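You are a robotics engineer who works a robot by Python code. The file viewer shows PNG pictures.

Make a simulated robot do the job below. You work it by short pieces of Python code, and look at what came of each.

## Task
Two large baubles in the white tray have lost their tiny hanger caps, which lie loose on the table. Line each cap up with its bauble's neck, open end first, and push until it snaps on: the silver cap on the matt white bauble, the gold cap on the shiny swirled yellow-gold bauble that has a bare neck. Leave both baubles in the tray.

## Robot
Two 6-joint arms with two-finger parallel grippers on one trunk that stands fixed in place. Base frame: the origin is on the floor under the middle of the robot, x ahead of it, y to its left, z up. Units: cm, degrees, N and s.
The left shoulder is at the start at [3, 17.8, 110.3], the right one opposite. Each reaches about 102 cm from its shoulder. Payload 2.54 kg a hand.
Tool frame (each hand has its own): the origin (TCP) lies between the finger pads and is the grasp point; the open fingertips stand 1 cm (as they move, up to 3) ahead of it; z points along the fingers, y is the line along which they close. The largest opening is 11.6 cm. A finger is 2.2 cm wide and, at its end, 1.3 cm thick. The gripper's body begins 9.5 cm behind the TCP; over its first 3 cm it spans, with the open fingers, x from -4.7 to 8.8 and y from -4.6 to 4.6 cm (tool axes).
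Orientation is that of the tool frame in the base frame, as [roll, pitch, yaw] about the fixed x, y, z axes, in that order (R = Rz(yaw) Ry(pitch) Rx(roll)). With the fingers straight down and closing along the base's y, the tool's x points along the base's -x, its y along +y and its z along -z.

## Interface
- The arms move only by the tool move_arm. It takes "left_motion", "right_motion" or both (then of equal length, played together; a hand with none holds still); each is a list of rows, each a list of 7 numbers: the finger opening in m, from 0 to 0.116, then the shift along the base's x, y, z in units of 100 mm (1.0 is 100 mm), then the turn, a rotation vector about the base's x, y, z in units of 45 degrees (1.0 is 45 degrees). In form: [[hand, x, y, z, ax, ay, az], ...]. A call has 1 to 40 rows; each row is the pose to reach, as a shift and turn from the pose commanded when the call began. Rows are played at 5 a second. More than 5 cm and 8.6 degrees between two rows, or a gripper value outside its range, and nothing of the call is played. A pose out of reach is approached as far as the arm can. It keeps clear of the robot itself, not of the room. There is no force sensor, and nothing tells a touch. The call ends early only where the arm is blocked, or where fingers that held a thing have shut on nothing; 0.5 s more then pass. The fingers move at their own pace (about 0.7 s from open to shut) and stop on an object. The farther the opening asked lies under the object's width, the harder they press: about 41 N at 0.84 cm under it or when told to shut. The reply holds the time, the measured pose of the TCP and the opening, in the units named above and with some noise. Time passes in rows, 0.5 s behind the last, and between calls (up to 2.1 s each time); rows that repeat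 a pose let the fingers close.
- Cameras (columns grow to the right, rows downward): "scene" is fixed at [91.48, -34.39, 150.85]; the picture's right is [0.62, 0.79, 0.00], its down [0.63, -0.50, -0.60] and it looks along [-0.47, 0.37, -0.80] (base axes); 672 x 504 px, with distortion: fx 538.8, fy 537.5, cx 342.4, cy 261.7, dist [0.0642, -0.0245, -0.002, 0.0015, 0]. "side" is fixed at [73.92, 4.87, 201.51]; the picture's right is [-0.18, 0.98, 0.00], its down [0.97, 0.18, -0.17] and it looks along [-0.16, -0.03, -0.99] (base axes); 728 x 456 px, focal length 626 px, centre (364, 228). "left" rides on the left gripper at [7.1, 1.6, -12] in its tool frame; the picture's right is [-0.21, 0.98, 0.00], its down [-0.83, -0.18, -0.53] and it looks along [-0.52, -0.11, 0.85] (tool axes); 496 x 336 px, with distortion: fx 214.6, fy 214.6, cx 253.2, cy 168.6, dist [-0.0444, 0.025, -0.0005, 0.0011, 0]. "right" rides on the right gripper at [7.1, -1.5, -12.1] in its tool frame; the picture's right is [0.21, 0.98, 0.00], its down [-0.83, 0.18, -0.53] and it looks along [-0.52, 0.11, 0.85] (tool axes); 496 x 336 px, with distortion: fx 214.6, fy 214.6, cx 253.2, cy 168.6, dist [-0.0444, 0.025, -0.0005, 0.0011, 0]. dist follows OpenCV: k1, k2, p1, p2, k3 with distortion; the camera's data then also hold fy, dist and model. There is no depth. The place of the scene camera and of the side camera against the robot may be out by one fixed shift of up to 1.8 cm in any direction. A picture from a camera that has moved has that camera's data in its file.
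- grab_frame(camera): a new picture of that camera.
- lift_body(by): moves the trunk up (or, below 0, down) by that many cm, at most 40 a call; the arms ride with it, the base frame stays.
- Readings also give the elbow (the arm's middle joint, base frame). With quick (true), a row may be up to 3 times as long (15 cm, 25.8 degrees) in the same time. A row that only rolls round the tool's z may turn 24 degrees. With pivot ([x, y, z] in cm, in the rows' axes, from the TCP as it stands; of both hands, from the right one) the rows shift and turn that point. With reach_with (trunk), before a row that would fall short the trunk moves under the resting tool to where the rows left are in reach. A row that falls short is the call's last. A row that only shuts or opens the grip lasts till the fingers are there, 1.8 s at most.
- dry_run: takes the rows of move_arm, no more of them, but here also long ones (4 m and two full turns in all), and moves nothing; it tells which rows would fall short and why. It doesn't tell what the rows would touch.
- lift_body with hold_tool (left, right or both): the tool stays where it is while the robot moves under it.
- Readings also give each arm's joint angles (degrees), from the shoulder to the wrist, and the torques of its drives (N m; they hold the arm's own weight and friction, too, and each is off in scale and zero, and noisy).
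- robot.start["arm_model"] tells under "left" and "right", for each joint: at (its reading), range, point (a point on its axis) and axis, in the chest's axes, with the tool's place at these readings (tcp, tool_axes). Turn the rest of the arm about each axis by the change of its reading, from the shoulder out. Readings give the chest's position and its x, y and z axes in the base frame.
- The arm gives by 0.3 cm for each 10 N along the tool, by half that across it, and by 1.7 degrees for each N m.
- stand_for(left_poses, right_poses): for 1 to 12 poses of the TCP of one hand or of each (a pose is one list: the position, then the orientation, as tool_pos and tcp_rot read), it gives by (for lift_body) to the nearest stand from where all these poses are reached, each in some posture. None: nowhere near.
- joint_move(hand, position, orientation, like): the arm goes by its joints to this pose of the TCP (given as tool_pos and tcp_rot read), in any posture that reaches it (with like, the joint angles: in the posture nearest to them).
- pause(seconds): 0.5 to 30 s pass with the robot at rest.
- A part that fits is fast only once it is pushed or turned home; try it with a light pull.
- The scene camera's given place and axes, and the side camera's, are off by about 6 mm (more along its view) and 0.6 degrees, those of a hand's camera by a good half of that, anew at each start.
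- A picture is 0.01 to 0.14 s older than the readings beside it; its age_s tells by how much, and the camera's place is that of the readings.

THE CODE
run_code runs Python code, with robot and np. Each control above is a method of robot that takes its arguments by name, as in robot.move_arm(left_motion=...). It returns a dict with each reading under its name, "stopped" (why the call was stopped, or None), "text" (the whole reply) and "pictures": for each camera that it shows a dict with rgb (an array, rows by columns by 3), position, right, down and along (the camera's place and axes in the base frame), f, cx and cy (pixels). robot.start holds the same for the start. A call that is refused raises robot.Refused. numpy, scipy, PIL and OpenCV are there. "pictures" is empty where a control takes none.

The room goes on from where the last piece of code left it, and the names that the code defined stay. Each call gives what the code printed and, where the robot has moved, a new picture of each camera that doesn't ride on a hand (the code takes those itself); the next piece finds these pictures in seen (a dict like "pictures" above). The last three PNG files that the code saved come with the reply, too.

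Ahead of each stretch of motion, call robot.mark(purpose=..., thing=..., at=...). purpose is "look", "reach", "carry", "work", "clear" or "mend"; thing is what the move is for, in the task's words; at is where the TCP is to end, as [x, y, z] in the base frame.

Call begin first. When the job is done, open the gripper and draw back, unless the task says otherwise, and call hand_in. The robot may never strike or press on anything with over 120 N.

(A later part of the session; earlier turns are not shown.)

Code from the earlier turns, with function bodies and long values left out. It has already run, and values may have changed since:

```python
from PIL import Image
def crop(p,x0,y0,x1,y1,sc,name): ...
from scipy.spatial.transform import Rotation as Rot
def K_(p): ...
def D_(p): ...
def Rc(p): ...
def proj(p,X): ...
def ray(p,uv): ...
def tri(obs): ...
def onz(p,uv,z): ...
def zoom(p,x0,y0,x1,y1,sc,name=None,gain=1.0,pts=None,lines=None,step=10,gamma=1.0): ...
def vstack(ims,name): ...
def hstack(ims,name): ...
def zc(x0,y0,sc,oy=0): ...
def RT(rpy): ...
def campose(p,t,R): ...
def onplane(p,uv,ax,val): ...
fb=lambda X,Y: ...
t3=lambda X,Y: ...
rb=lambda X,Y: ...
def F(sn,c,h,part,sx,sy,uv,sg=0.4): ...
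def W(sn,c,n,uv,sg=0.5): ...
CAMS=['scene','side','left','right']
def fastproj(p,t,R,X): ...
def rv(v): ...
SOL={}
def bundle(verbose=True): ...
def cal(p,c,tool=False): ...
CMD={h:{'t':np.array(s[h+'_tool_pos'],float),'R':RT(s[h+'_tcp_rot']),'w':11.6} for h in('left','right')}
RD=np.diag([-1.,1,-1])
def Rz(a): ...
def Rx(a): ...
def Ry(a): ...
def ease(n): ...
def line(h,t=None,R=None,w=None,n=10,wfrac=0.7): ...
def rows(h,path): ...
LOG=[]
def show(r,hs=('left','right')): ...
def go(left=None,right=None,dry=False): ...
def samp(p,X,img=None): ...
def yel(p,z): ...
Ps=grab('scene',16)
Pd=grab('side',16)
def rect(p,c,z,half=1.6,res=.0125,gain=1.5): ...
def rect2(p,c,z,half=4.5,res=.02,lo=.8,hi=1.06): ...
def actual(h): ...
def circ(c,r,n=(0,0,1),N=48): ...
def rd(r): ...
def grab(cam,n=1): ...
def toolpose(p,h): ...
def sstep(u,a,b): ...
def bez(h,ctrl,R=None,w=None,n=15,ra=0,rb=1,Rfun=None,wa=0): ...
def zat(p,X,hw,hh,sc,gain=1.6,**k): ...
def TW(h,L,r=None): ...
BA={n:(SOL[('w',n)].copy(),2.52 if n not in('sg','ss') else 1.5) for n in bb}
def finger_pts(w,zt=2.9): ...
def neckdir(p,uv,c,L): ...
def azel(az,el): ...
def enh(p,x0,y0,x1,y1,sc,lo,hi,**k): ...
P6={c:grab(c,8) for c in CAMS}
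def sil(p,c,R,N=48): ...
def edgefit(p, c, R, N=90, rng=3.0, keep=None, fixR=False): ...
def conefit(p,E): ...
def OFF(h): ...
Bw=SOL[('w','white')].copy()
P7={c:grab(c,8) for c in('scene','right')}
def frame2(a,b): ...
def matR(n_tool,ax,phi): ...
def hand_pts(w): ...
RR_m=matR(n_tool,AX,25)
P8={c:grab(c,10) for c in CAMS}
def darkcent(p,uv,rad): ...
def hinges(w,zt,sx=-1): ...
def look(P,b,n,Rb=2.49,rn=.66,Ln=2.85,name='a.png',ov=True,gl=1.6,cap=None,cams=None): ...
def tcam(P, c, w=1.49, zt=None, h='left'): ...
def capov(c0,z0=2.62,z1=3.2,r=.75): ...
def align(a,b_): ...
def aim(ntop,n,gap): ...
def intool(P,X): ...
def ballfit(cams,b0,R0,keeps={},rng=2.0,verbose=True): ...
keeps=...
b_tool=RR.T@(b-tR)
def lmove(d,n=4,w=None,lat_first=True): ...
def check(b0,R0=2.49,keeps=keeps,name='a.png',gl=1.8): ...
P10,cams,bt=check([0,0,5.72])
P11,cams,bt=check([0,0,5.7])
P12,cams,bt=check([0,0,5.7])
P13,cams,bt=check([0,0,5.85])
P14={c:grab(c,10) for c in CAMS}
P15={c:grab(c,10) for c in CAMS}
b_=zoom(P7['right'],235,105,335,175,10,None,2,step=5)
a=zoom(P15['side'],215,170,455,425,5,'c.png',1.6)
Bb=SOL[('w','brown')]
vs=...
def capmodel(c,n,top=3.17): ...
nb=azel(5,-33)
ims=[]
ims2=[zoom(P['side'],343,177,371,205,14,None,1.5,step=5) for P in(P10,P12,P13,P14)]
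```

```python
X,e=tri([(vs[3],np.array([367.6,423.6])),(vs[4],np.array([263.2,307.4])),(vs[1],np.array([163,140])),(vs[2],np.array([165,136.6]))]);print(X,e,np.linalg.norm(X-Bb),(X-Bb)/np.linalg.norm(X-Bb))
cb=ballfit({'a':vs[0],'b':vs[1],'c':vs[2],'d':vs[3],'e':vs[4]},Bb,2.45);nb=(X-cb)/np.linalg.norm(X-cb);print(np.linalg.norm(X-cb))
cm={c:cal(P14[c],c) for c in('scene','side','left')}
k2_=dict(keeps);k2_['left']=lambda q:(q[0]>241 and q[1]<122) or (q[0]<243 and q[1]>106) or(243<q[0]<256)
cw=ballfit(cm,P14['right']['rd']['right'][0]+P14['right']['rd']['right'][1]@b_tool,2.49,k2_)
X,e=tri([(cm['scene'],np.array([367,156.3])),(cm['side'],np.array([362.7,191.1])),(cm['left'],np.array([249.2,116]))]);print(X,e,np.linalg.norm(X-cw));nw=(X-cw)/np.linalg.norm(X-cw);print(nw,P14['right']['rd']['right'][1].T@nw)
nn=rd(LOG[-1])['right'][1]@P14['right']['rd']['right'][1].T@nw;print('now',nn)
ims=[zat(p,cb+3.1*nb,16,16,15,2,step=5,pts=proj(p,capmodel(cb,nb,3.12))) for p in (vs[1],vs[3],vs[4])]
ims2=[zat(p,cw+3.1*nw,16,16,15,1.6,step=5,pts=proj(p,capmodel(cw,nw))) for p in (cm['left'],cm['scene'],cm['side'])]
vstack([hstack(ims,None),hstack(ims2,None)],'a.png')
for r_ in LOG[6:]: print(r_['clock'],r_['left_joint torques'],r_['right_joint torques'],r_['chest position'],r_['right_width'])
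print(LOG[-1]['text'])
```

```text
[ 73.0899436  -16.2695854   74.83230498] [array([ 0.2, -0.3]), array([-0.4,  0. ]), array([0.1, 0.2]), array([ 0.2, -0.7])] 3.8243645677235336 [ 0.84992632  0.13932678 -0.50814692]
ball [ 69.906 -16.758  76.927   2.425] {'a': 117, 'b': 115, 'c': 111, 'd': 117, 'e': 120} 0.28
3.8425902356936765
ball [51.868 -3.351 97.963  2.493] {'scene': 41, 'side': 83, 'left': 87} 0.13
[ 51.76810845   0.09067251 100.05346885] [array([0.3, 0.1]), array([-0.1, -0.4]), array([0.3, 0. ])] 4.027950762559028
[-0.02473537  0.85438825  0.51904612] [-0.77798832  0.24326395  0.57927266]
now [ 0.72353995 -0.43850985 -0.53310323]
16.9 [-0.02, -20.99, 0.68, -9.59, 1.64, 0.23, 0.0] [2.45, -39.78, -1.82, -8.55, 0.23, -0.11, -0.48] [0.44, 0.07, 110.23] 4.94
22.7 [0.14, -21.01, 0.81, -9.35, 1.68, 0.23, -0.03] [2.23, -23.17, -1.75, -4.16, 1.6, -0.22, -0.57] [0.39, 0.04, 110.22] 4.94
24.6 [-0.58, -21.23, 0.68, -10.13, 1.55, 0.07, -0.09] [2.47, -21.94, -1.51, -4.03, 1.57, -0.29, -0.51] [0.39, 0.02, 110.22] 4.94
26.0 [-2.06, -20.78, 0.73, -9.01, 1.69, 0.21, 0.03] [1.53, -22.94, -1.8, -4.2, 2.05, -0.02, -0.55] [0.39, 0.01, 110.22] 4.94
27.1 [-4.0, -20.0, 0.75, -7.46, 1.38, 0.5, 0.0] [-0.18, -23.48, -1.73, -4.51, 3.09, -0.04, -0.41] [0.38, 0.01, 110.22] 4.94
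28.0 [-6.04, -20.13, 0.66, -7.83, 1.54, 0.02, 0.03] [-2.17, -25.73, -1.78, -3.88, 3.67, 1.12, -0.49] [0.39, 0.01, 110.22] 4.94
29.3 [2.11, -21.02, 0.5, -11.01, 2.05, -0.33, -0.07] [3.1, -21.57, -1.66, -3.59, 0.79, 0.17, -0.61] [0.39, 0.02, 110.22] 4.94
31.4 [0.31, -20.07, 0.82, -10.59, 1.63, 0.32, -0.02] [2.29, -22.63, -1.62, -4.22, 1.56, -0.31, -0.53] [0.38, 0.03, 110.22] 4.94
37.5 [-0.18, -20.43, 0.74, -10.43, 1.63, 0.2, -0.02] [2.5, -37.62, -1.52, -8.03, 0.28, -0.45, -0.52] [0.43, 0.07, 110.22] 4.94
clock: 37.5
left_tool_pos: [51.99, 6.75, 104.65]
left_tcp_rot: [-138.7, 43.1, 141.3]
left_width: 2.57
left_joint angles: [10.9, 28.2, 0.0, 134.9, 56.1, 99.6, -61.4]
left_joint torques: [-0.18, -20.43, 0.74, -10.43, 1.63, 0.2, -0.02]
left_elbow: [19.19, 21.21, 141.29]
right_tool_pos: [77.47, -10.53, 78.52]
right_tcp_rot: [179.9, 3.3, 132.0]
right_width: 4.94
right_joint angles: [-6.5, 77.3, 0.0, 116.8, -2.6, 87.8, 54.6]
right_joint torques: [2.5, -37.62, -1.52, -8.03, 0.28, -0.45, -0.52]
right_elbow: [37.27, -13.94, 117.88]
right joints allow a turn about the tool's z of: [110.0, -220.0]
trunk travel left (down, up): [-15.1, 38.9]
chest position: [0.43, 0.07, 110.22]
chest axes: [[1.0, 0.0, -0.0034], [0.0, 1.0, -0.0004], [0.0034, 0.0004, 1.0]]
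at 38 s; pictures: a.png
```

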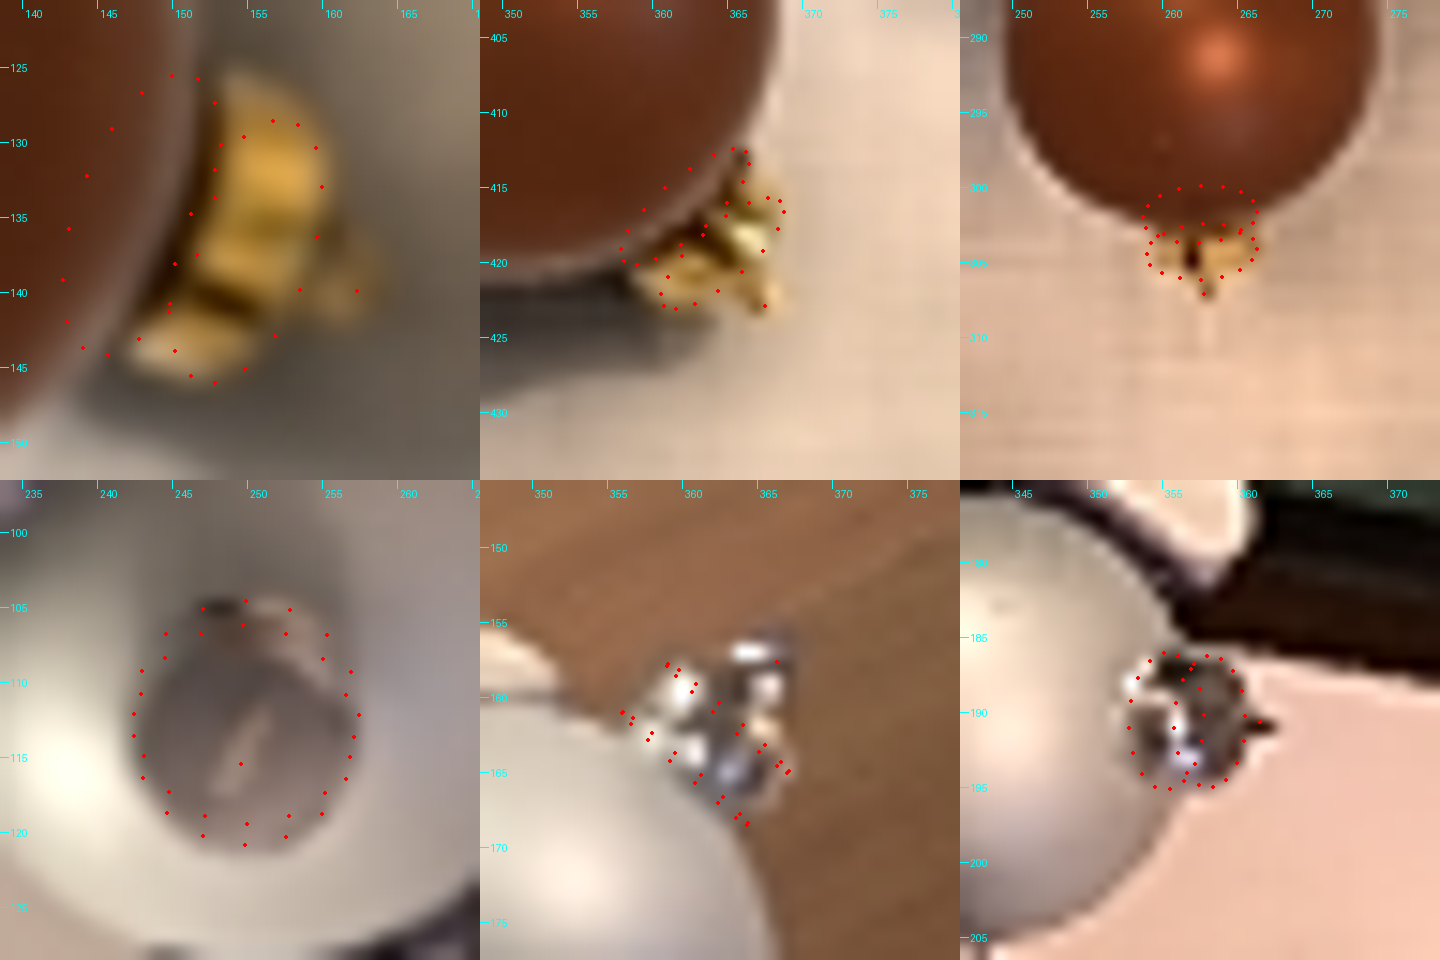

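```python
c=CMD['right'];tl=c['t']+[-1.0,-0.5,9]
robot.mark(purpose='mend',thing='silver cap',at=list(map(float,tl)))
r=go(right=bez('right',[c['t']+[0,0,7],tl],n=8))
P16={c:grab(c,12) for c in CAMS}
C0=np.array([78.5,-8.4,74.6])
ims=[zat(cal(P16[c],c),C0,hw,hw,s_,1.5,step=5) for c,hw,s_ in(('scene',16,20),('right',20,16),('left',16,20),('side',16,20))]
vstack([hstack(ims[:2],None),hstack(ims[2:],None)],'a.png')
```

```text
right max step 1.92 0.0
t 39.9 stopped None
left [52.01, 6.75, 104.64] [-138.7, 43.1, 141.3] w 2.57 err [-0.12 -0.1   0.17] [-0.06 -0.23 -0.08] 
   q [10.9, 28.2, 0.0, 134.9, 56.1, 99.6, -61.4] tau [-0.17, -21.17, 0.67, -10.71, 1.56, 0.23, -0.02]
right [76.36, -10.89, 87.36] [179.9, 3.3, 132.0] w 4.94 err [-0.15 -0.05  0.1 ] [-0.16 -0.27  0.01] 
   q [-6.3, 66.2, 0.0, 112.3, -2.7, 87.8, 54.3] tau [2.22, -37.93, -1.61, -8.82, 0.17, -0.15, -0.44]
at 40 s; pictures: scene, side, a.png
```

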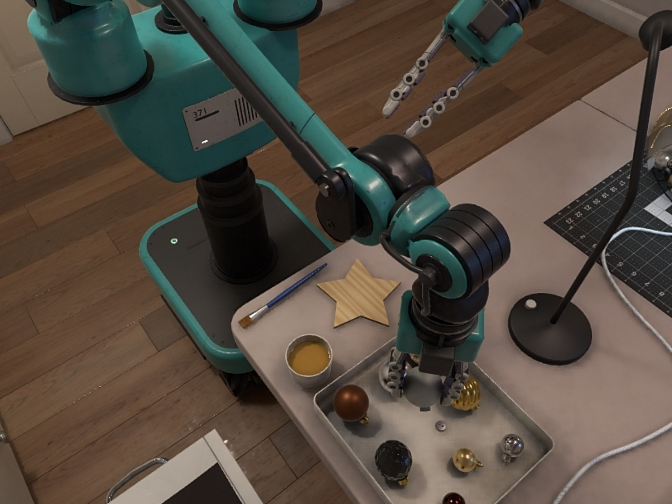

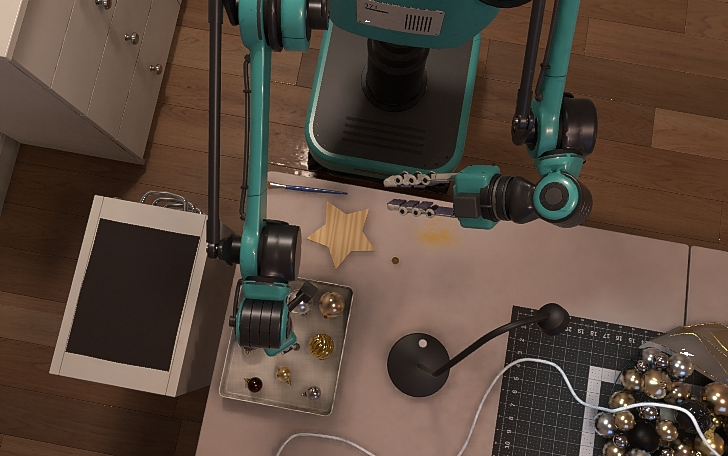

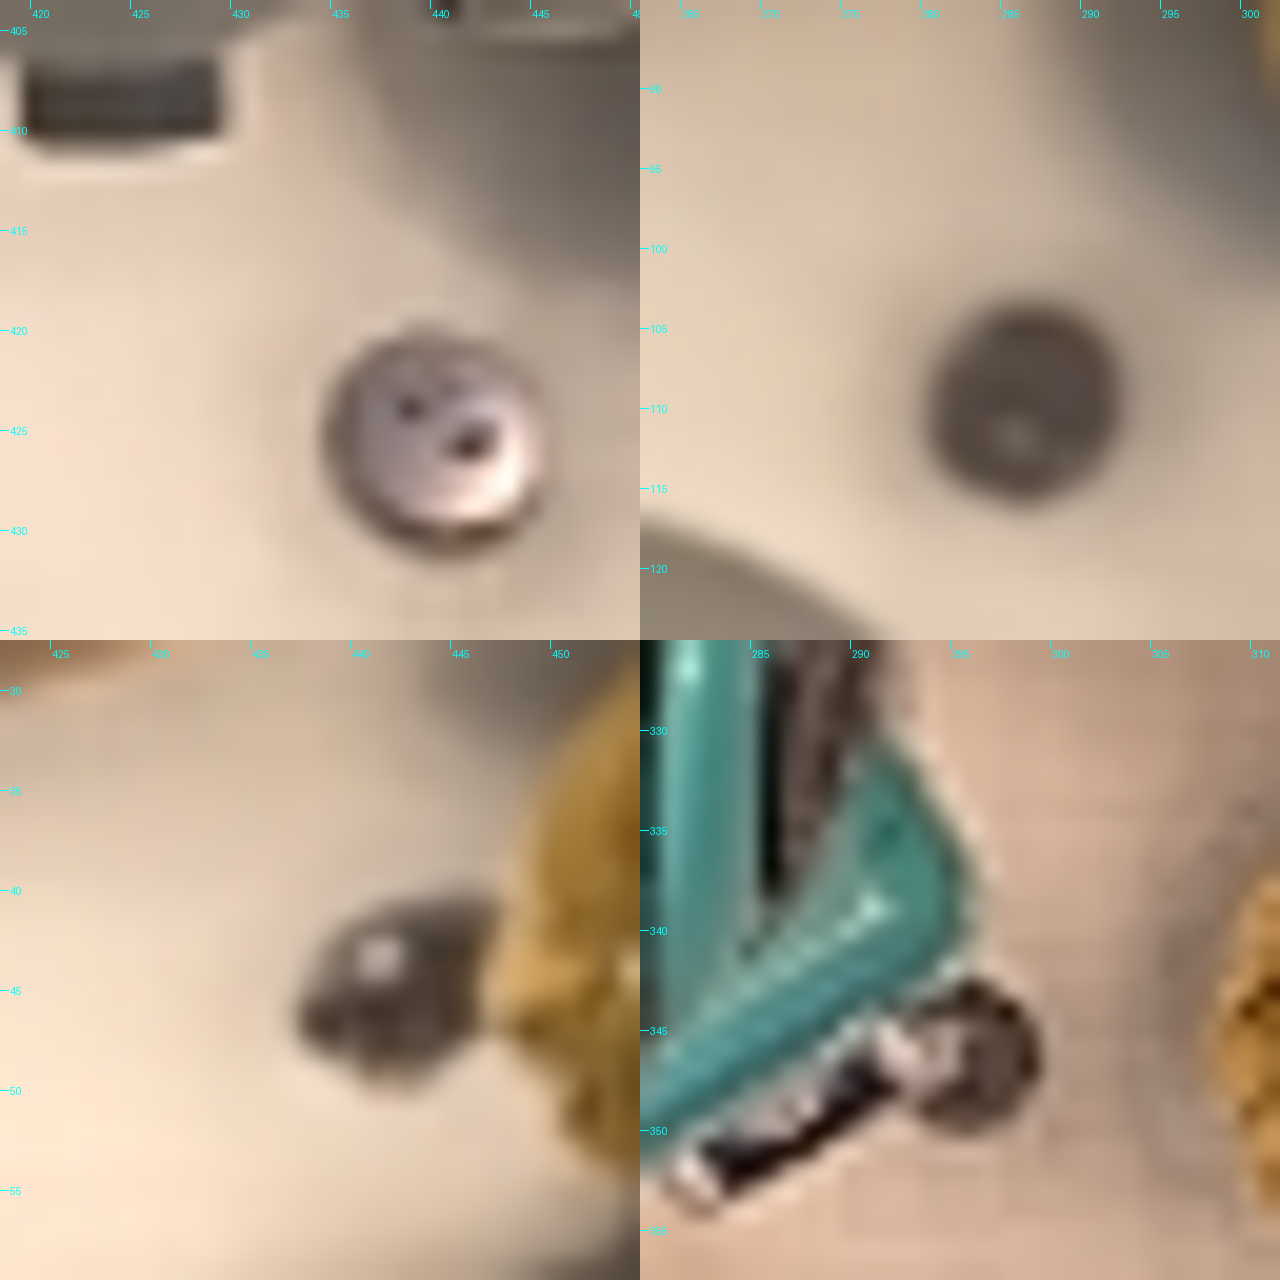

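```python
cm={c:cal(P16[c],c) for c in CAMS}
C1,e=tri([(cm['scene'],np.array([440.2,425.6])),(cm['right'],np.array([286.4,109.7])),(cm['side'],np.array([295.8,346.3])),(cm['left'],np.array([443,44.5]))]);print(C1,e)
C1,e=tri([(cm['scene'],np.array([440.2,425.6])),(cm['right'],np.array([286.4,109.7])),(cm['side'],np.array([295.8,346.3]))]);print(C1,e)
hstack([rect(cm[c],C1,C1[2],res=.009,gain=2.2 if c!='scene' else 1.4) for c in CAMS],'a.png')
def eul(R): return list(map(float,Rot.from_matrix(R).as_euler('xyz',degrees=True)))
for psi in(-20,-45):
  for tilt in(0,5,8,10,12,14,16,20,25):
    R=Rz(psi)@RD@Ry(-tilt);t=C1-R@[0,0,2.8]
    try: o=robot.stand_for(left_poses=[list(map(float,t))+eul(R)]);print(psi,tilt,R[:,2].round(2),o['text'])
    except Exception as ex: print(psi,tilt,ex)
```

```text
[79.36717486 -8.37450468 74.24063023] [array([-0.6,  0.1]), array([ 0.5, -0. ]), array([-0. , -0.1]), array([0.3, 0.1])]
[79.37742887 -8.36725815 74.26750007] [array([-0.5,  0.1]), array([0.6, 0.1]), array([-0. , -0.1])]
-20 0 [ 0.  0. -1.] by: None
-20 5 [ 0.08 -0.03 -1.  ] by: None
-20 8 [ 0.13 -0.05 -0.99] by: None
-20 10 [ 0.16 -0.06 -0.98] by: None
-20 12 [ 0.2  -0.07 -0.98] by: None
-20 14 [ 0.23 -0.08 -0.97] by: None
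-20 16 [ 0.26 -0.09 -0.96] by: None
-20 20 [ 0.32 -0.12 -0.94] by: None
-20 25 [ 0.4  -0.14 -0.91] by: None
-45 0 [ 0.  0. -1.] by: None
-45 5 [ 0.06 -0.06 -1.  ] by: None
-45 8 [ 0.1  -0.1  -0.99] by: None
-45 10 [ 0.12 -0.12 -0.98] by: None
-45 12 [ 0.15 -0.15 -0.98] by: None
-45 14 [ 0.17 -0.17 -0.97] by: None
-45 16 [ 0.19 -0.19 -0.96] by: None
-45 20 [ 0.24 -0.24 -0.94] by: -10.0
-45 25 [ 0.3  -0.3  -0.91] by: -10.0
at 40 s; pictures: scene, side, a.png
```

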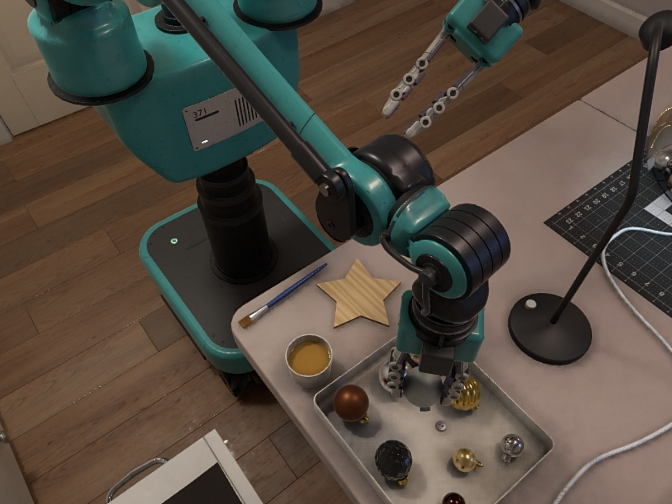

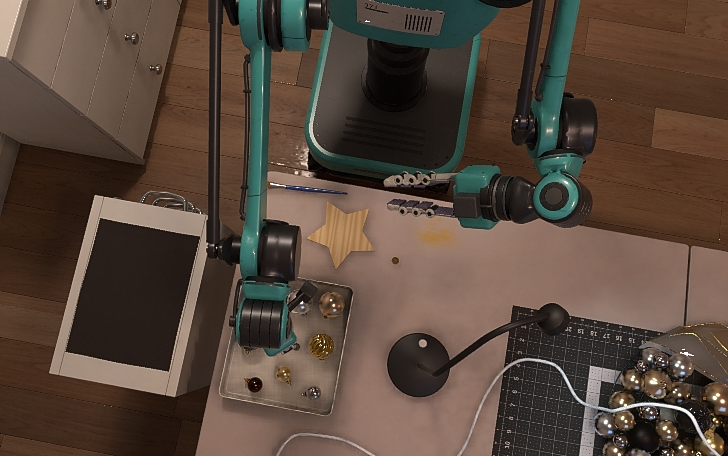

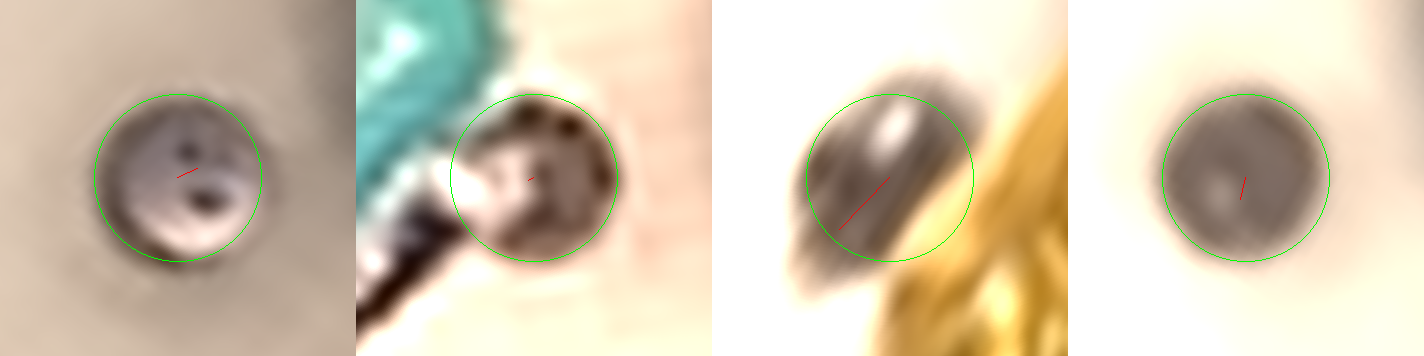

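```python
cR=CMD['right'];cL=CMD['left']
Raway=(np.array([52,-32,100.]),cR['R'],4.4)
for psi in(-20,):
  for tilt in(0,6,8,10,12,14,16,18,22):
    R=Rz(psi)@RD@Ry(-tilt);t=C1-R@[0,0,2.8]
    print('L',psi,tilt,end=' ');go(left=[(cL['t'],cL['R'],2.6),(t+[-5,2,10],R,2.6),(t,R,2.6)],right=[Raway]*3,dry=True)
for tilt in(0,3,6,9):
    R=Rz(7)@RD@Ry(-tilt);t=C1-R@[0,0,2.8]
    print('R',tilt,end=' ');go(right=[(t+[-3,0,8],R,4.4),(t,R,4.4)],dry=True)
```

```text
L -20 0 left hand would fall short: row 3 (row 3: joint 2 at its end (1 is at the shoulder); short by 6.8 cm and 0.0 degrees; no clear posture reaches the last pose from here; with reach_with the robot looks for a place from which the rows are in reach)
L -20 6 left hand would fall short: row 3 (row 3: joint 2 at its end (1 is at the shoulder); short by 2.9 cm and 0.0 degrees; no clear posture reaches the last pose from here; it does with the tool turned by [13.0, -27.0, 2.0] degrees about the base axes; with reach_with the robot looks for a place from which the rows are in reach)
L -20 8 left hand would fall short: row 3 (row 3: joint 2 at its end (1 is at the shoulder); short by 1.7 cm and 0.0 degrees; no clear posture reaches the last pose from here; it does with the tool turned by [12.0, -27.0, 3.0] degrees about the base axes; with reach_with the robot looks for a place from which the rows are in reach)
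L -20 10 left hand would fall short: row 3 (row 3: joint 2 at its end (1 is at the shoulder); short by 0.6 cm and 0.0 degrees; no clear posture reaches the last pose from here; it does with the tool turned by [12.0, -27.0, 4.0] degrees about the base axes; with reach_with the robot looks for a place from which the rows are in reach)
L -20 12 every row is in reach
L -20 14 every row is in reach
L -20 16 every row is in reach
L -20 18 every row is in reach
L -20 22 every row is in reach
R 0 right hand would fall short: row 2 (row 2: joint 2 at its end (1 is at the shoulder); short by 1.7 cm and 0.0 degrees; the last pose is in reach with the trunk moved by -5.0 cm; with reach_with the robot looks for a place from which the rows are in reach)
R 3 every row is in reach
R 6 every row is in reach
R 9 every row is in reach
at 40 s; pictures: scene, side
```

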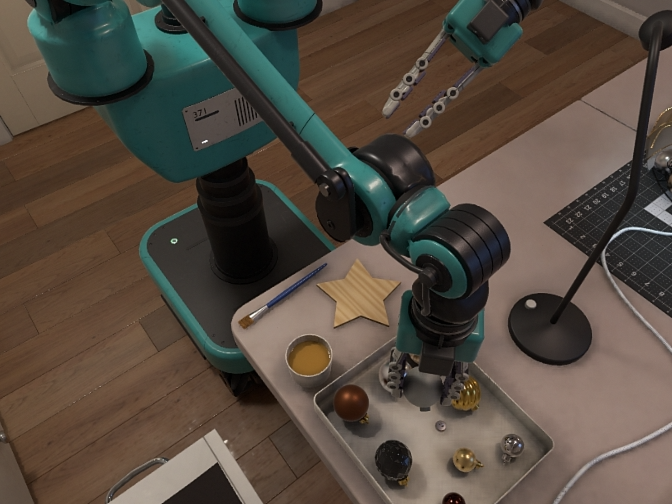

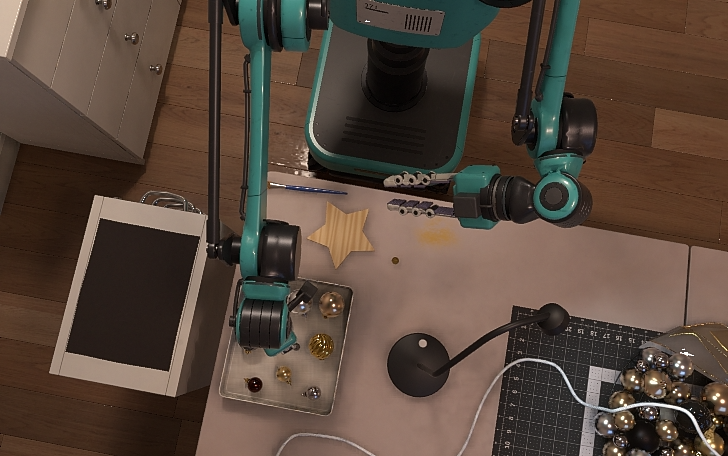

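```python
for nm,P in(('P7',P7),('P8',P8),('P11',P11),('P12',P12),('P13',P13),('P14',P14),('P15',P15),('P16',P16)):
    p=cal(P['right'],'right',True);uv,al,e=conefit(p,edgefit(p,b_tool,2.49));print(nm,uv.round(2),round(al,4),(p['position']+ray(p,uv)*2.495/np.sin(al)).round(3))
for nm,P in(('P6',P6),('P15',P15)):
    cs={c:cal(P[c],c) for c in('scene','left','right')}
    print(nm);a=ballfit(cs,Bb,2.43)
    for c in cs:
        uv,al,e=conefit(cs[c],edgefit(cs[c],Bb,2.43));dd=uv-proj(cs[c],Bb)[0];print(c,dd.round(2))
        if c!='right': cs[c]['cx']+=dd[0];cs[c]['cy']+=dd[1]
    ballfit({c:cs[c] for c in('scene','left')},Bw,2.49,{'scene':lambda q:(q[1]>420 and not 417<q[0]<431) or (q[0]<417 and q[1]<404)})
ims=[enh(P['left'],424,32,456,58,22,20,150,step=5) for P in(P15,P16)]
ims2=[enh(P['scene'],426,414,458,440,22,15,150,step=5) for P in(P15,P16)]
vstack([hstack(ims,None),hstack(ims2,None)],'a.png')
# rest angles of capped baubles
for n_,a,b_ in(('black',(406.5,486),(247.5,353.6)),('rose',(431.3,373.7),(324.3,318)),('silverb',(415.5,389),(305.7,317))):
    X,e=tri([(vs[3],np.array(a)),(vs[4],np.array(b_))]);c_=ballfit({'a':vs[3],'b':vs[4]},SOL[('w',n_)],2.45);v=X-c_;print(n_,np.linalg.norm(v).round(2),np.degrees(np.arcsin(v[2]/np.linalg.norm(v))).round(1),e)
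```

```text
P7 [254.68 152.59] 0.161 [0.075 0.005 1.588]
P8 [254.82 152.96] 0.1607 [0.044 0.023 1.596]
P11 [254.76 152.95] 0.1607 [0.045 0.019 1.595]
P12 [255.04 152.29] 0.1617 [0.13 0.02 1.54]
P13 [255.08 152.15] 0.1619 [0.149 0.018 1.524]
P14 [255.03 152.05] 0.1615 [0.137 0.018 1.563]
P15 [255.08 151.46] 0.1623 [0.209 0.004 1.515]
P16 [255.13 151.77] 0.1618 [0.168 0.018 1.548]
P6
ball [ 69.9   -16.81   76.813   2.418] {'scene': 117, 'left': 120, 'right': 118} 0.32
scene [0.45 0.06]
left [-0.04 -0.38]
right [0.14 0.85]
ball [ 77.355 -10.296  76.756   2.52 ] {'scene': 50, 'left': 119} 0.15
P15
ball [ 69.915 -16.817  76.85    2.451] {'scene': 118, 'left': 119, 'right': 120} 0.24
scene [0.16 0.16]
left [-0.1 -0.1]
right [0.29 1.53]
ball [ 77.312 -10.307  76.906   2.509] {'scene': 47, 'left': 114} 0.1
ball [ 79.275 -17.263  76.888   2.405] {'a': 114, 'b': 111} 0.23
black 4.06 -37.9 [array([0.1, 0. ]), array([-0. , -0.1])]
ball [70.034 -2.89  76.918  2.502] {'a': 120, 'b': 118} 0.21
rose 4.07 -40.9 [array([-0.2, -0.1]), array([0. , 0.1])]
ball [70.597 -9.084 76.793  2.504] {'a': 116, 'b': 118} 0.2
silverb 3.85 -33.2 [array([-0., -0.]), array([0., 0.])]
at 40 s; pictures: a.png
```

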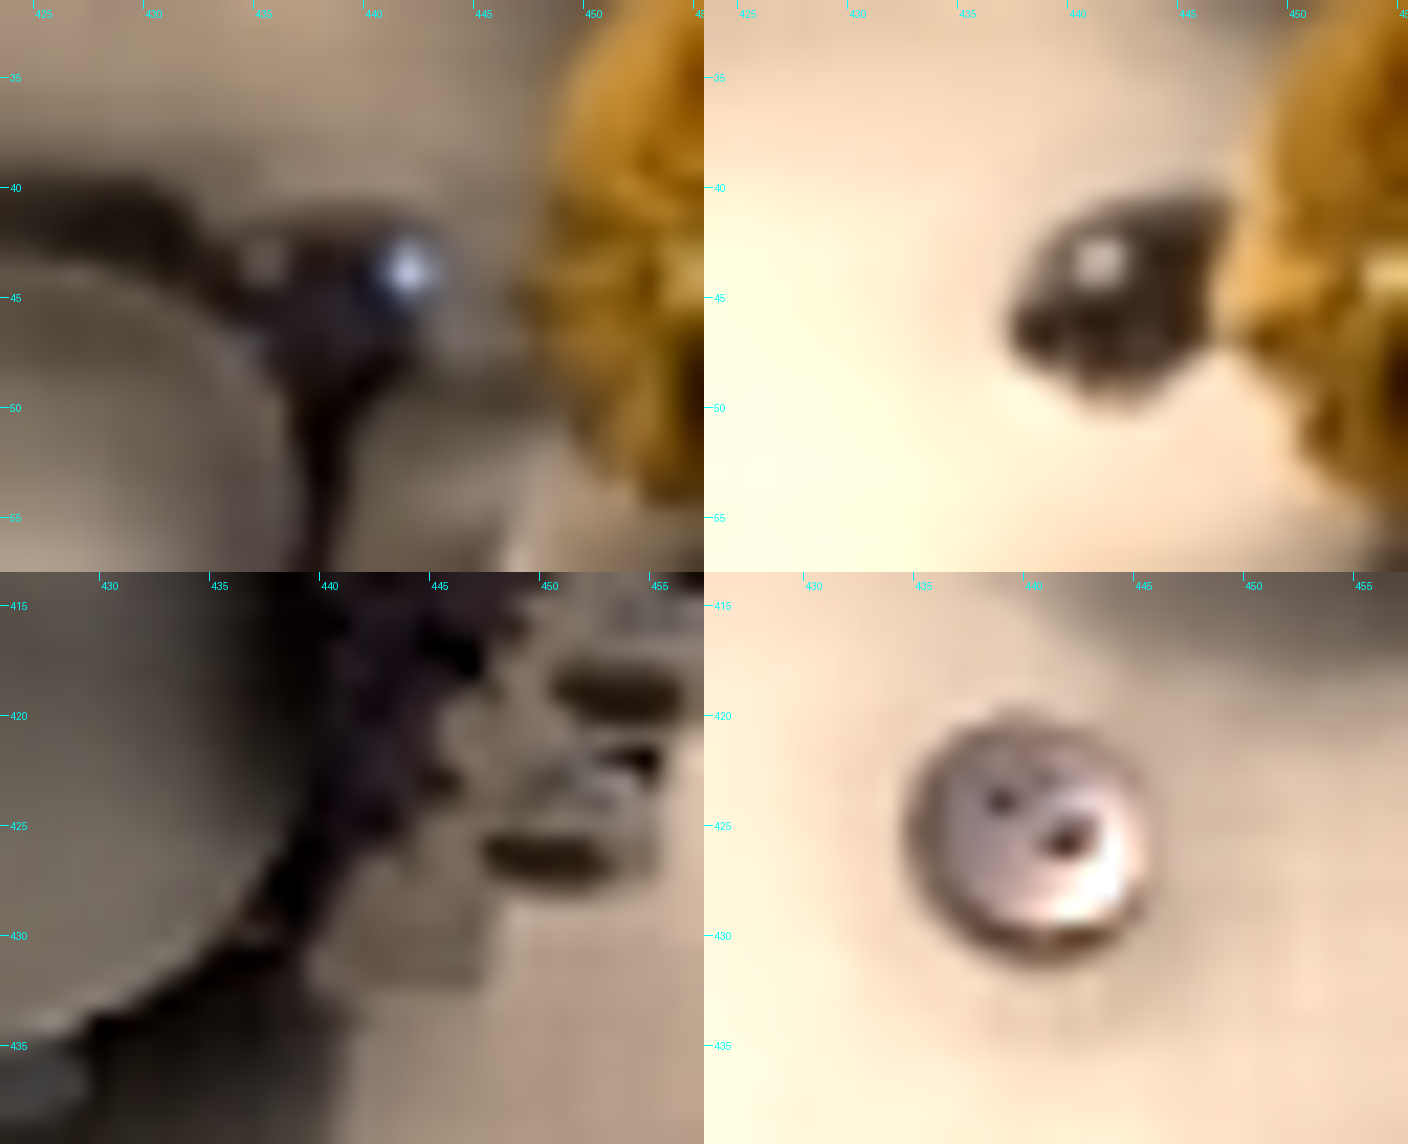

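```python
BA['swirl']=(SOL[('w','swirl')].copy()+[0,0,.05],2.48)
Raway=(np.array([51.5,-17.5,98.]),RR_m,4.4)
print('bend',tri([(vs[3],np.array([633,197.])),(vs[4],np.array([497,330.]))]))
def pickpose(psi,tilt,xo=.35,fl=74.25):
    R=Rz(psi)@RD@Ry(-tilt)
    # lower fingertip edge on the floor, cap axis xo from the finger's middle
    hx=Rz(psi)@np.array([-1.,0,0]);edge=np.array([C1[0],C1[1],fl])+hx*(1.07-xo)
    return edge-R@[1.07,0,2.9],R
for psi in(-40,-45,-50,-55):
  for tilt in(13,14,15,16,17):
    t,R=pickpose(psi,tilt);X=t+finger_pts(2.4)@R.T
    cl={n_:(np.linalg.norm(X-c_,axis=1).min()-r_).round(2) for n_,(c_,r_) in BA.items() if n_!='white'}
    k=sorted(cl,key=cl.get)[:2]
    o=robot.dry_run(left_motion=rows('left',[(cL['t'],cL['R'],2.6),(t-R[:,2]*7,R,2.6),(t+[.15,0,-.3],R,2.6)]),right_motion=rows('right',[Raway]*3))
    print(psi,tilt,[(q,float(cl[q])) for q in k],o['text'][:110])
```

```text
bend (array([72.72911522, 27.14249209, 93.6794304 ]), [array([-21.6,  -9. ]), array([ 2.1, 17.8])])
-40 13 [('swirl', 0.17), ('sg', 2.04)] every row is in reach
-40 14 [('swirl', 0.11), ('sg', 2.04)] every row is in reach
-40 15 [('swirl', 0.06), ('sg', 2.04)] every row is in reach
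-40 16 [('swirl', 0.0), ('sg', 2.05)] every row is in reach
-40 17 [('swirl', -0.05), ('sg', 2.05)] every row is in reach
-45 13 [('swirl', 0.42), ('sg', 1.84)] every row is in reach
-45 14 [('swirl', 0.37), ('sg', 1.84)] every row is in reach
-45 15 [('swirl', 0.31), ('sg', 1.85)] every row is in reach
-45 16 [('swirl', 0.25), ('sg', 1.85)] every row is in reach
-45 17 [('swirl', 0.19), ('sg', 1.85)] every row is in reach
-50 13 [('swirl', 0.64), ('sg', 1.66)] left hand would fall short: row 3 (row 3: joint 2 at its end (1 is at the shoulder); short by 0.4 cm and 0.0 d
-50 14 [('swirl', 0.58), ('sg', 1.66)] every row is in reach
-50 15 [('swirl', 0.52), ('sg', 1.67)] every row is in reach
-50 16 [('swirl', 0.46), ('sg', 1.67)] every row is in reach
-50 17 [('swirl', 0.4), ('sg', 1.67)] every row is in reach
-55 13 [('swirl', 0.82), ('sg', 1.5)] left hand would fall short: row 3 (row 3: joint 2 at its end (1 is at the shoulder); short by 1.0 cm and 0.0 d
-55 14 [('swirl', 0.76), ('sg', 1.51)] every row is in reach
-55 15 [('swirl', 0.7), ('sg', 1.51)] every row is in reach
-55 16 [('swirl', 0.64), ('sg', 1.51)] every row is in reach
-55 17 [('swirl', 0.58), ('sg', 1.51)] every row is in reach
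at 40 s; pictures: scene, side
```

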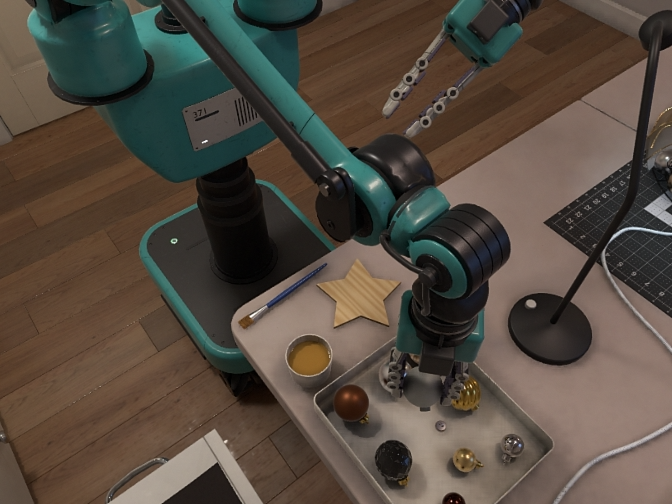

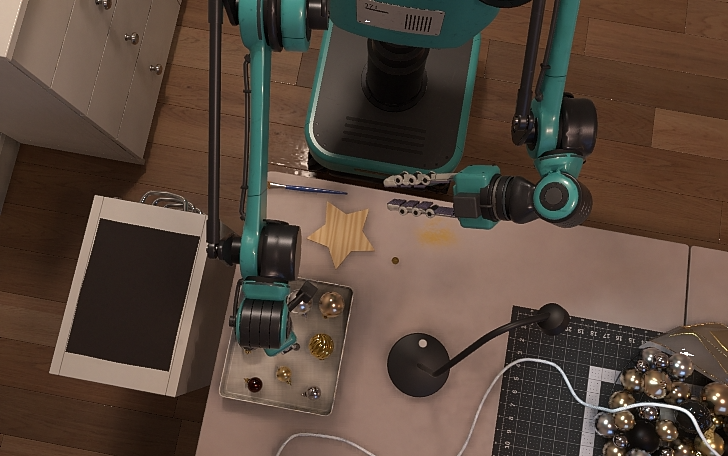

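```python
c=CMD['right']
pth=bez('right',[c['t']+[-4,-3,9],Raway[0]+[6,-5,0],Raway[0]],RR_m,n=22)
d=go(right=pth,dry=True);assert 'every row' in d['text']
robot.mark(purpose='mend',thing='matt white bauble',at=list(map(float,Raway[0])))
r=go(right=pth)
tpk,Rpk=pickpose(-55,15);offL=np.array([-.15,-.03,.2])
th=tpk+[0,0,5.5]-offL
pth=bez('left',[th+[-5,1,14],th],Rpk,2.3,n=18,rb=.85)
print(min(np.linalg.norm(t+hand_pts(2.6)@R.T-c_,axis=1).min()-r_ for n_,(c_,r_) in BA.items() if n_!='white' for t,R,w in pth))
d=go(left=pth,dry=True);assert 'every row' in d['text']
robot.mark(purpose='mend',thing='silver cap',at=list(map(float,tpk)))
r=go(left=pth)
P17={c:grab(c,10) for c in CAMS}
pc=cal(P17['left'],'left');ps=cal(P17['scene'],'scene')
a=zat(pc,C1,60,40,9,1.6,step=5,pts=np.concatenate([proj(pc,circ(C1,.75,N=16)),proj(pc,sil(pc,*BA['swirl']))]))
b_=zat(ps,C1+[0,0,4],45,35,12,1.6,step=5,pts=np.concatenate([proj(ps,circ(C1,.75,N=16)),proj(ps,TW('left',hinges(r['left_width'],2.85)))]))
vstack([a,b_],'a.png')
```

```text
right max step 2.06 7.6
every row is in reach
t 45.1 stopped None
left [52.01, 6.67, 104.65] [-138.7, 43.0, 141.4] w 2.57 err [-0.12 -0.18  0.18] [ 0.   -0.15  0.02] 
   q [10.8, 28.3, 0.0, 134.9, 56.1, 99.6, -61.4] tau [-0.12, -20.65, 0.64, -10.42, 1.59, 0.23, -0.02]
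right [51.53, -17.6, 97.95] [-163.9, 70.2, -93.4] w 4.94 err [ 0.03 -0.1  -0.05] [ 0.11  0.23 -0.22] 
   q [28.2, 41.6, 0.0, 158.4, 70.8, 97.3, -98.4] tau [2.03, -23.52, -1.65, -4.05, 1.51, -0.16, -0.46]
left max step 3.49 3.7
2.428847991167292
every row is in reach
t 49.3 stopped None
left [79.2, -8.0, 82.85] [179.9, 15.0, 124.7] w 2.24 err [-0.08 -0.02  0.22] [ 0.06 -0.08 -0.27] 
   q [-15.9, 76.6, 0.0, 110.9, 9.6, 78.2, -40.3] tau [0.65, -34.67, 0.87, -13.61, 0.46, -0.41, -0.04]
right [51.56, -17.54, 98.1] [-163.9, 70.2, -93.4] w 4.94 err [ 0.06 -0.04  0.1 ] [ 0.11  0.23 -0.22] 
   q [28.2, 41.6, 0.0, 158.5, 70.8, 97.3, -98.5] tau [2.38, -23.82, -1.71, -4.35, 1.55, -0.13, -0.51]
at 49 s; pictures: scene, side, a.png
```

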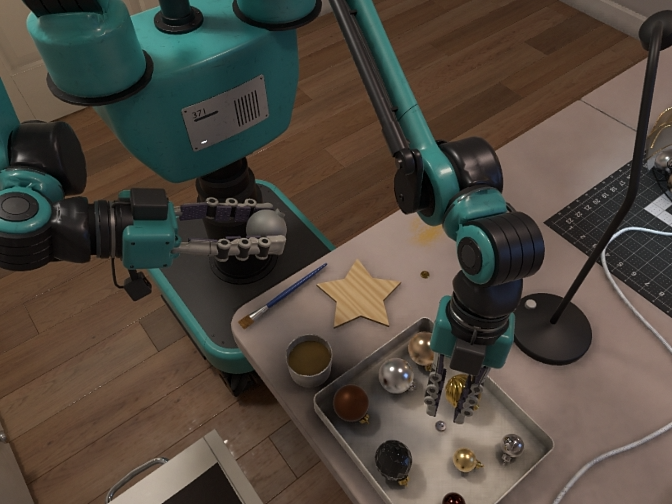

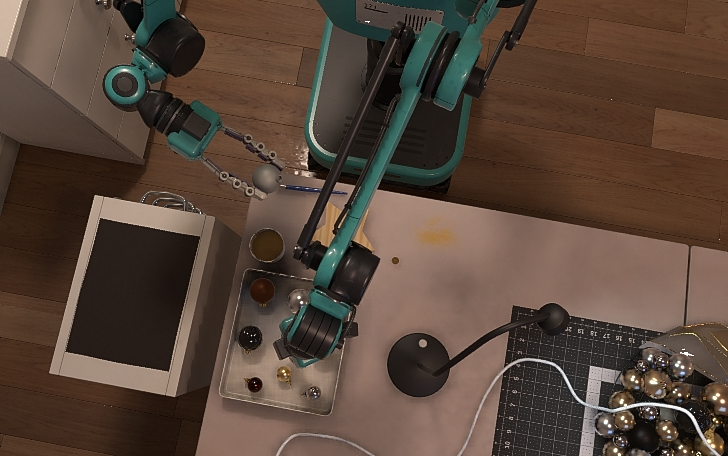

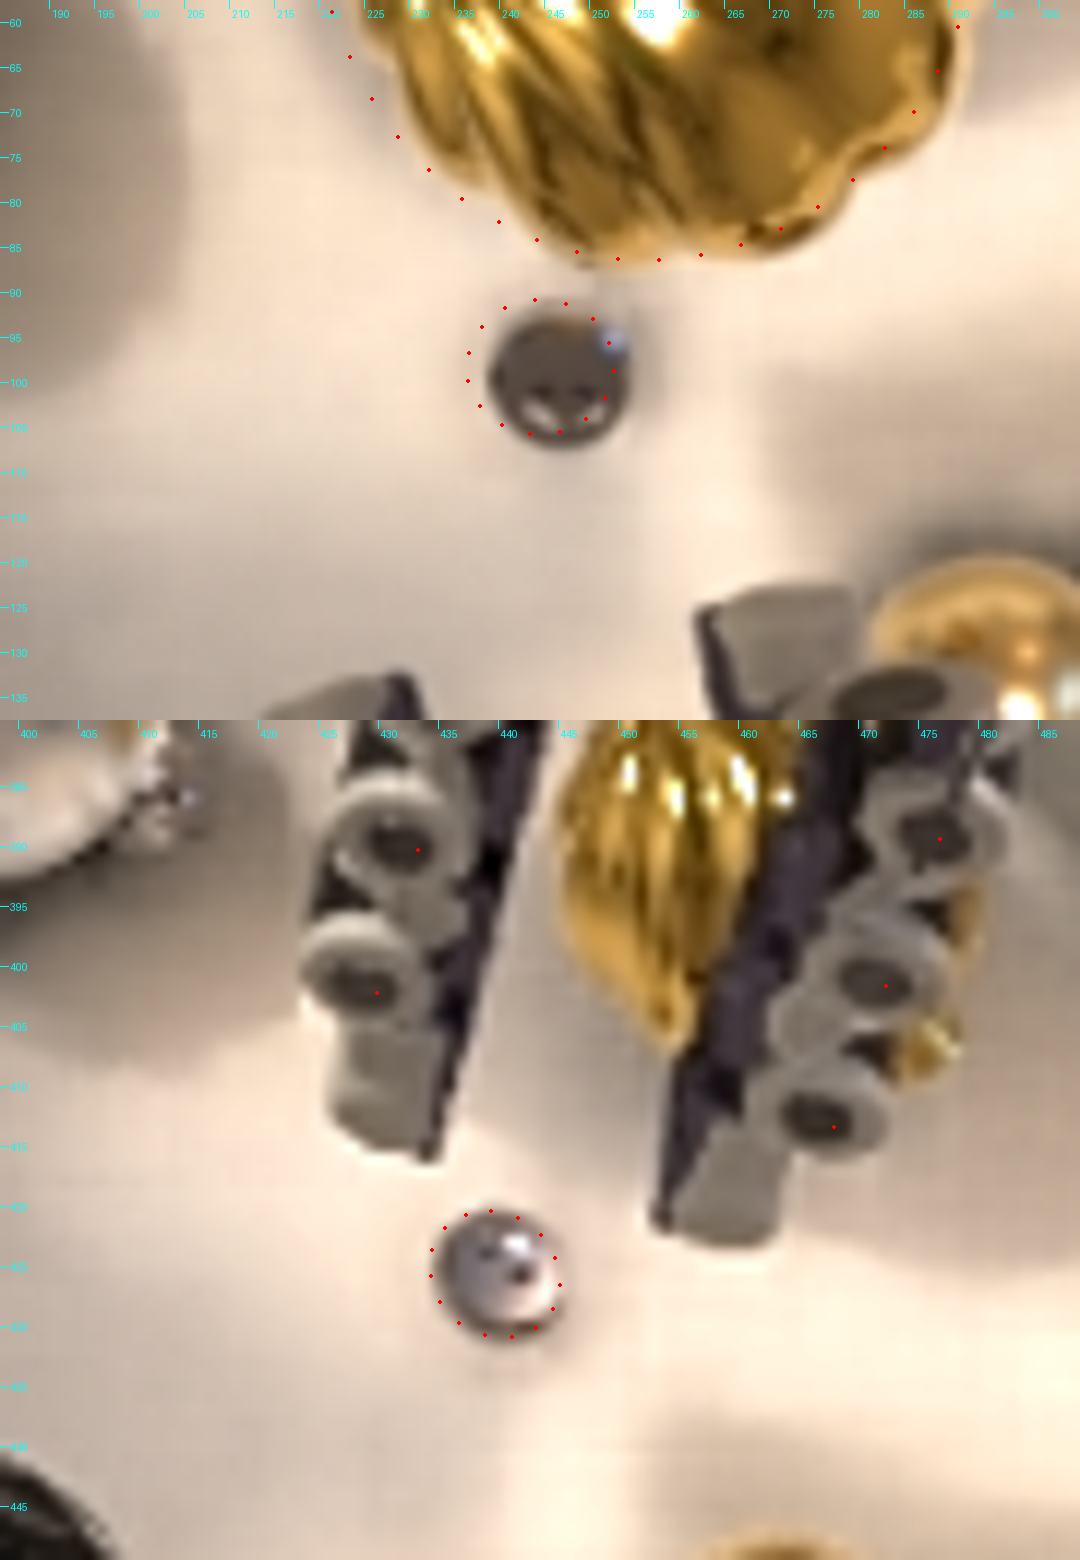

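```python
cl_=tcam(P17,'left');cs_=tcam(P17,'scene',2.24,2.85);print(cs_['shiftpx'])
cs_['cx']+=-1.3-cs_['shiftpx'][0];cs_['cy']+=-.6-cs_['shiftpx'][1]
X,e=tri([(cl_,np.array([246.7,99.8])),(cs_,np.array([440.2,425.6]))]);print(TW('left',X),e)
C1=onz(cal(P17['left'],'left'),np.array([246.7,99.8]),74.3);print(C1)
tpk,Rpk=pickpose(-55,15);print(tpk)
offL=np.array([-.08,-.02,.22])
pth=line('left',tpk-offL+[0,0,.05],None,2.3,7)
d=go(left=pth,dry=True);assert 'every row' in d['text']
r=go(left=pth)
P18={c:grab(c,10) for c in CAMS}
pc=cal(P18['left'],'left');ps=cal(P18['scene'],'scene')
a=zat(pc,C1,60,45,9,1.8,step=5,pts=np.concatenate([proj(pc,circ(C1,.75,N=16))]))
b_=zat(ps,C1+[0,0,4],45,30,12,1.6,step=5)
vstack([a,b_],'a.png')
```

```text
[-1.33630126 -0.43752302]
[79.58941358 -8.31025939 74.46653322] [array([ 0.3, -0. ]), array([-0.2, -0.1])]
[79.60252799 -8.40523903 74.3       ]
[79.35185524 -8.04724125 77.32812127]
every row is in reach
t 50.9 stopped None
left [79.27, -8.16, 77.55] [179.9, 15.0, 124.7] w 2.24 err [-0.16 -0.13  0.39] [ 0.06 -0.08 -0.27] 
   q [-16.0, 82.9, 0.0, 113.5, 9.6, 78.1, -40.3] tau [-0.54, -34.56, 0.81, -13.54, 0.42, -0.3, 0.0]
right [51.56, -17.54, 98.1] [-163.9, 70.2, -93.4] w 4.94 err [ 0.06 -0.04  0.1 ] [ 0.11  0.23 -0.22] 
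   q [28.2, 41.6, 0.0, 158.5, 70.8, 97.3, -98.5] tau [2.42, -23.37, -1.68, -4.31, 1.57, -0.02, -0.5]
at 51 s; pictures: scene, side, a.png
```

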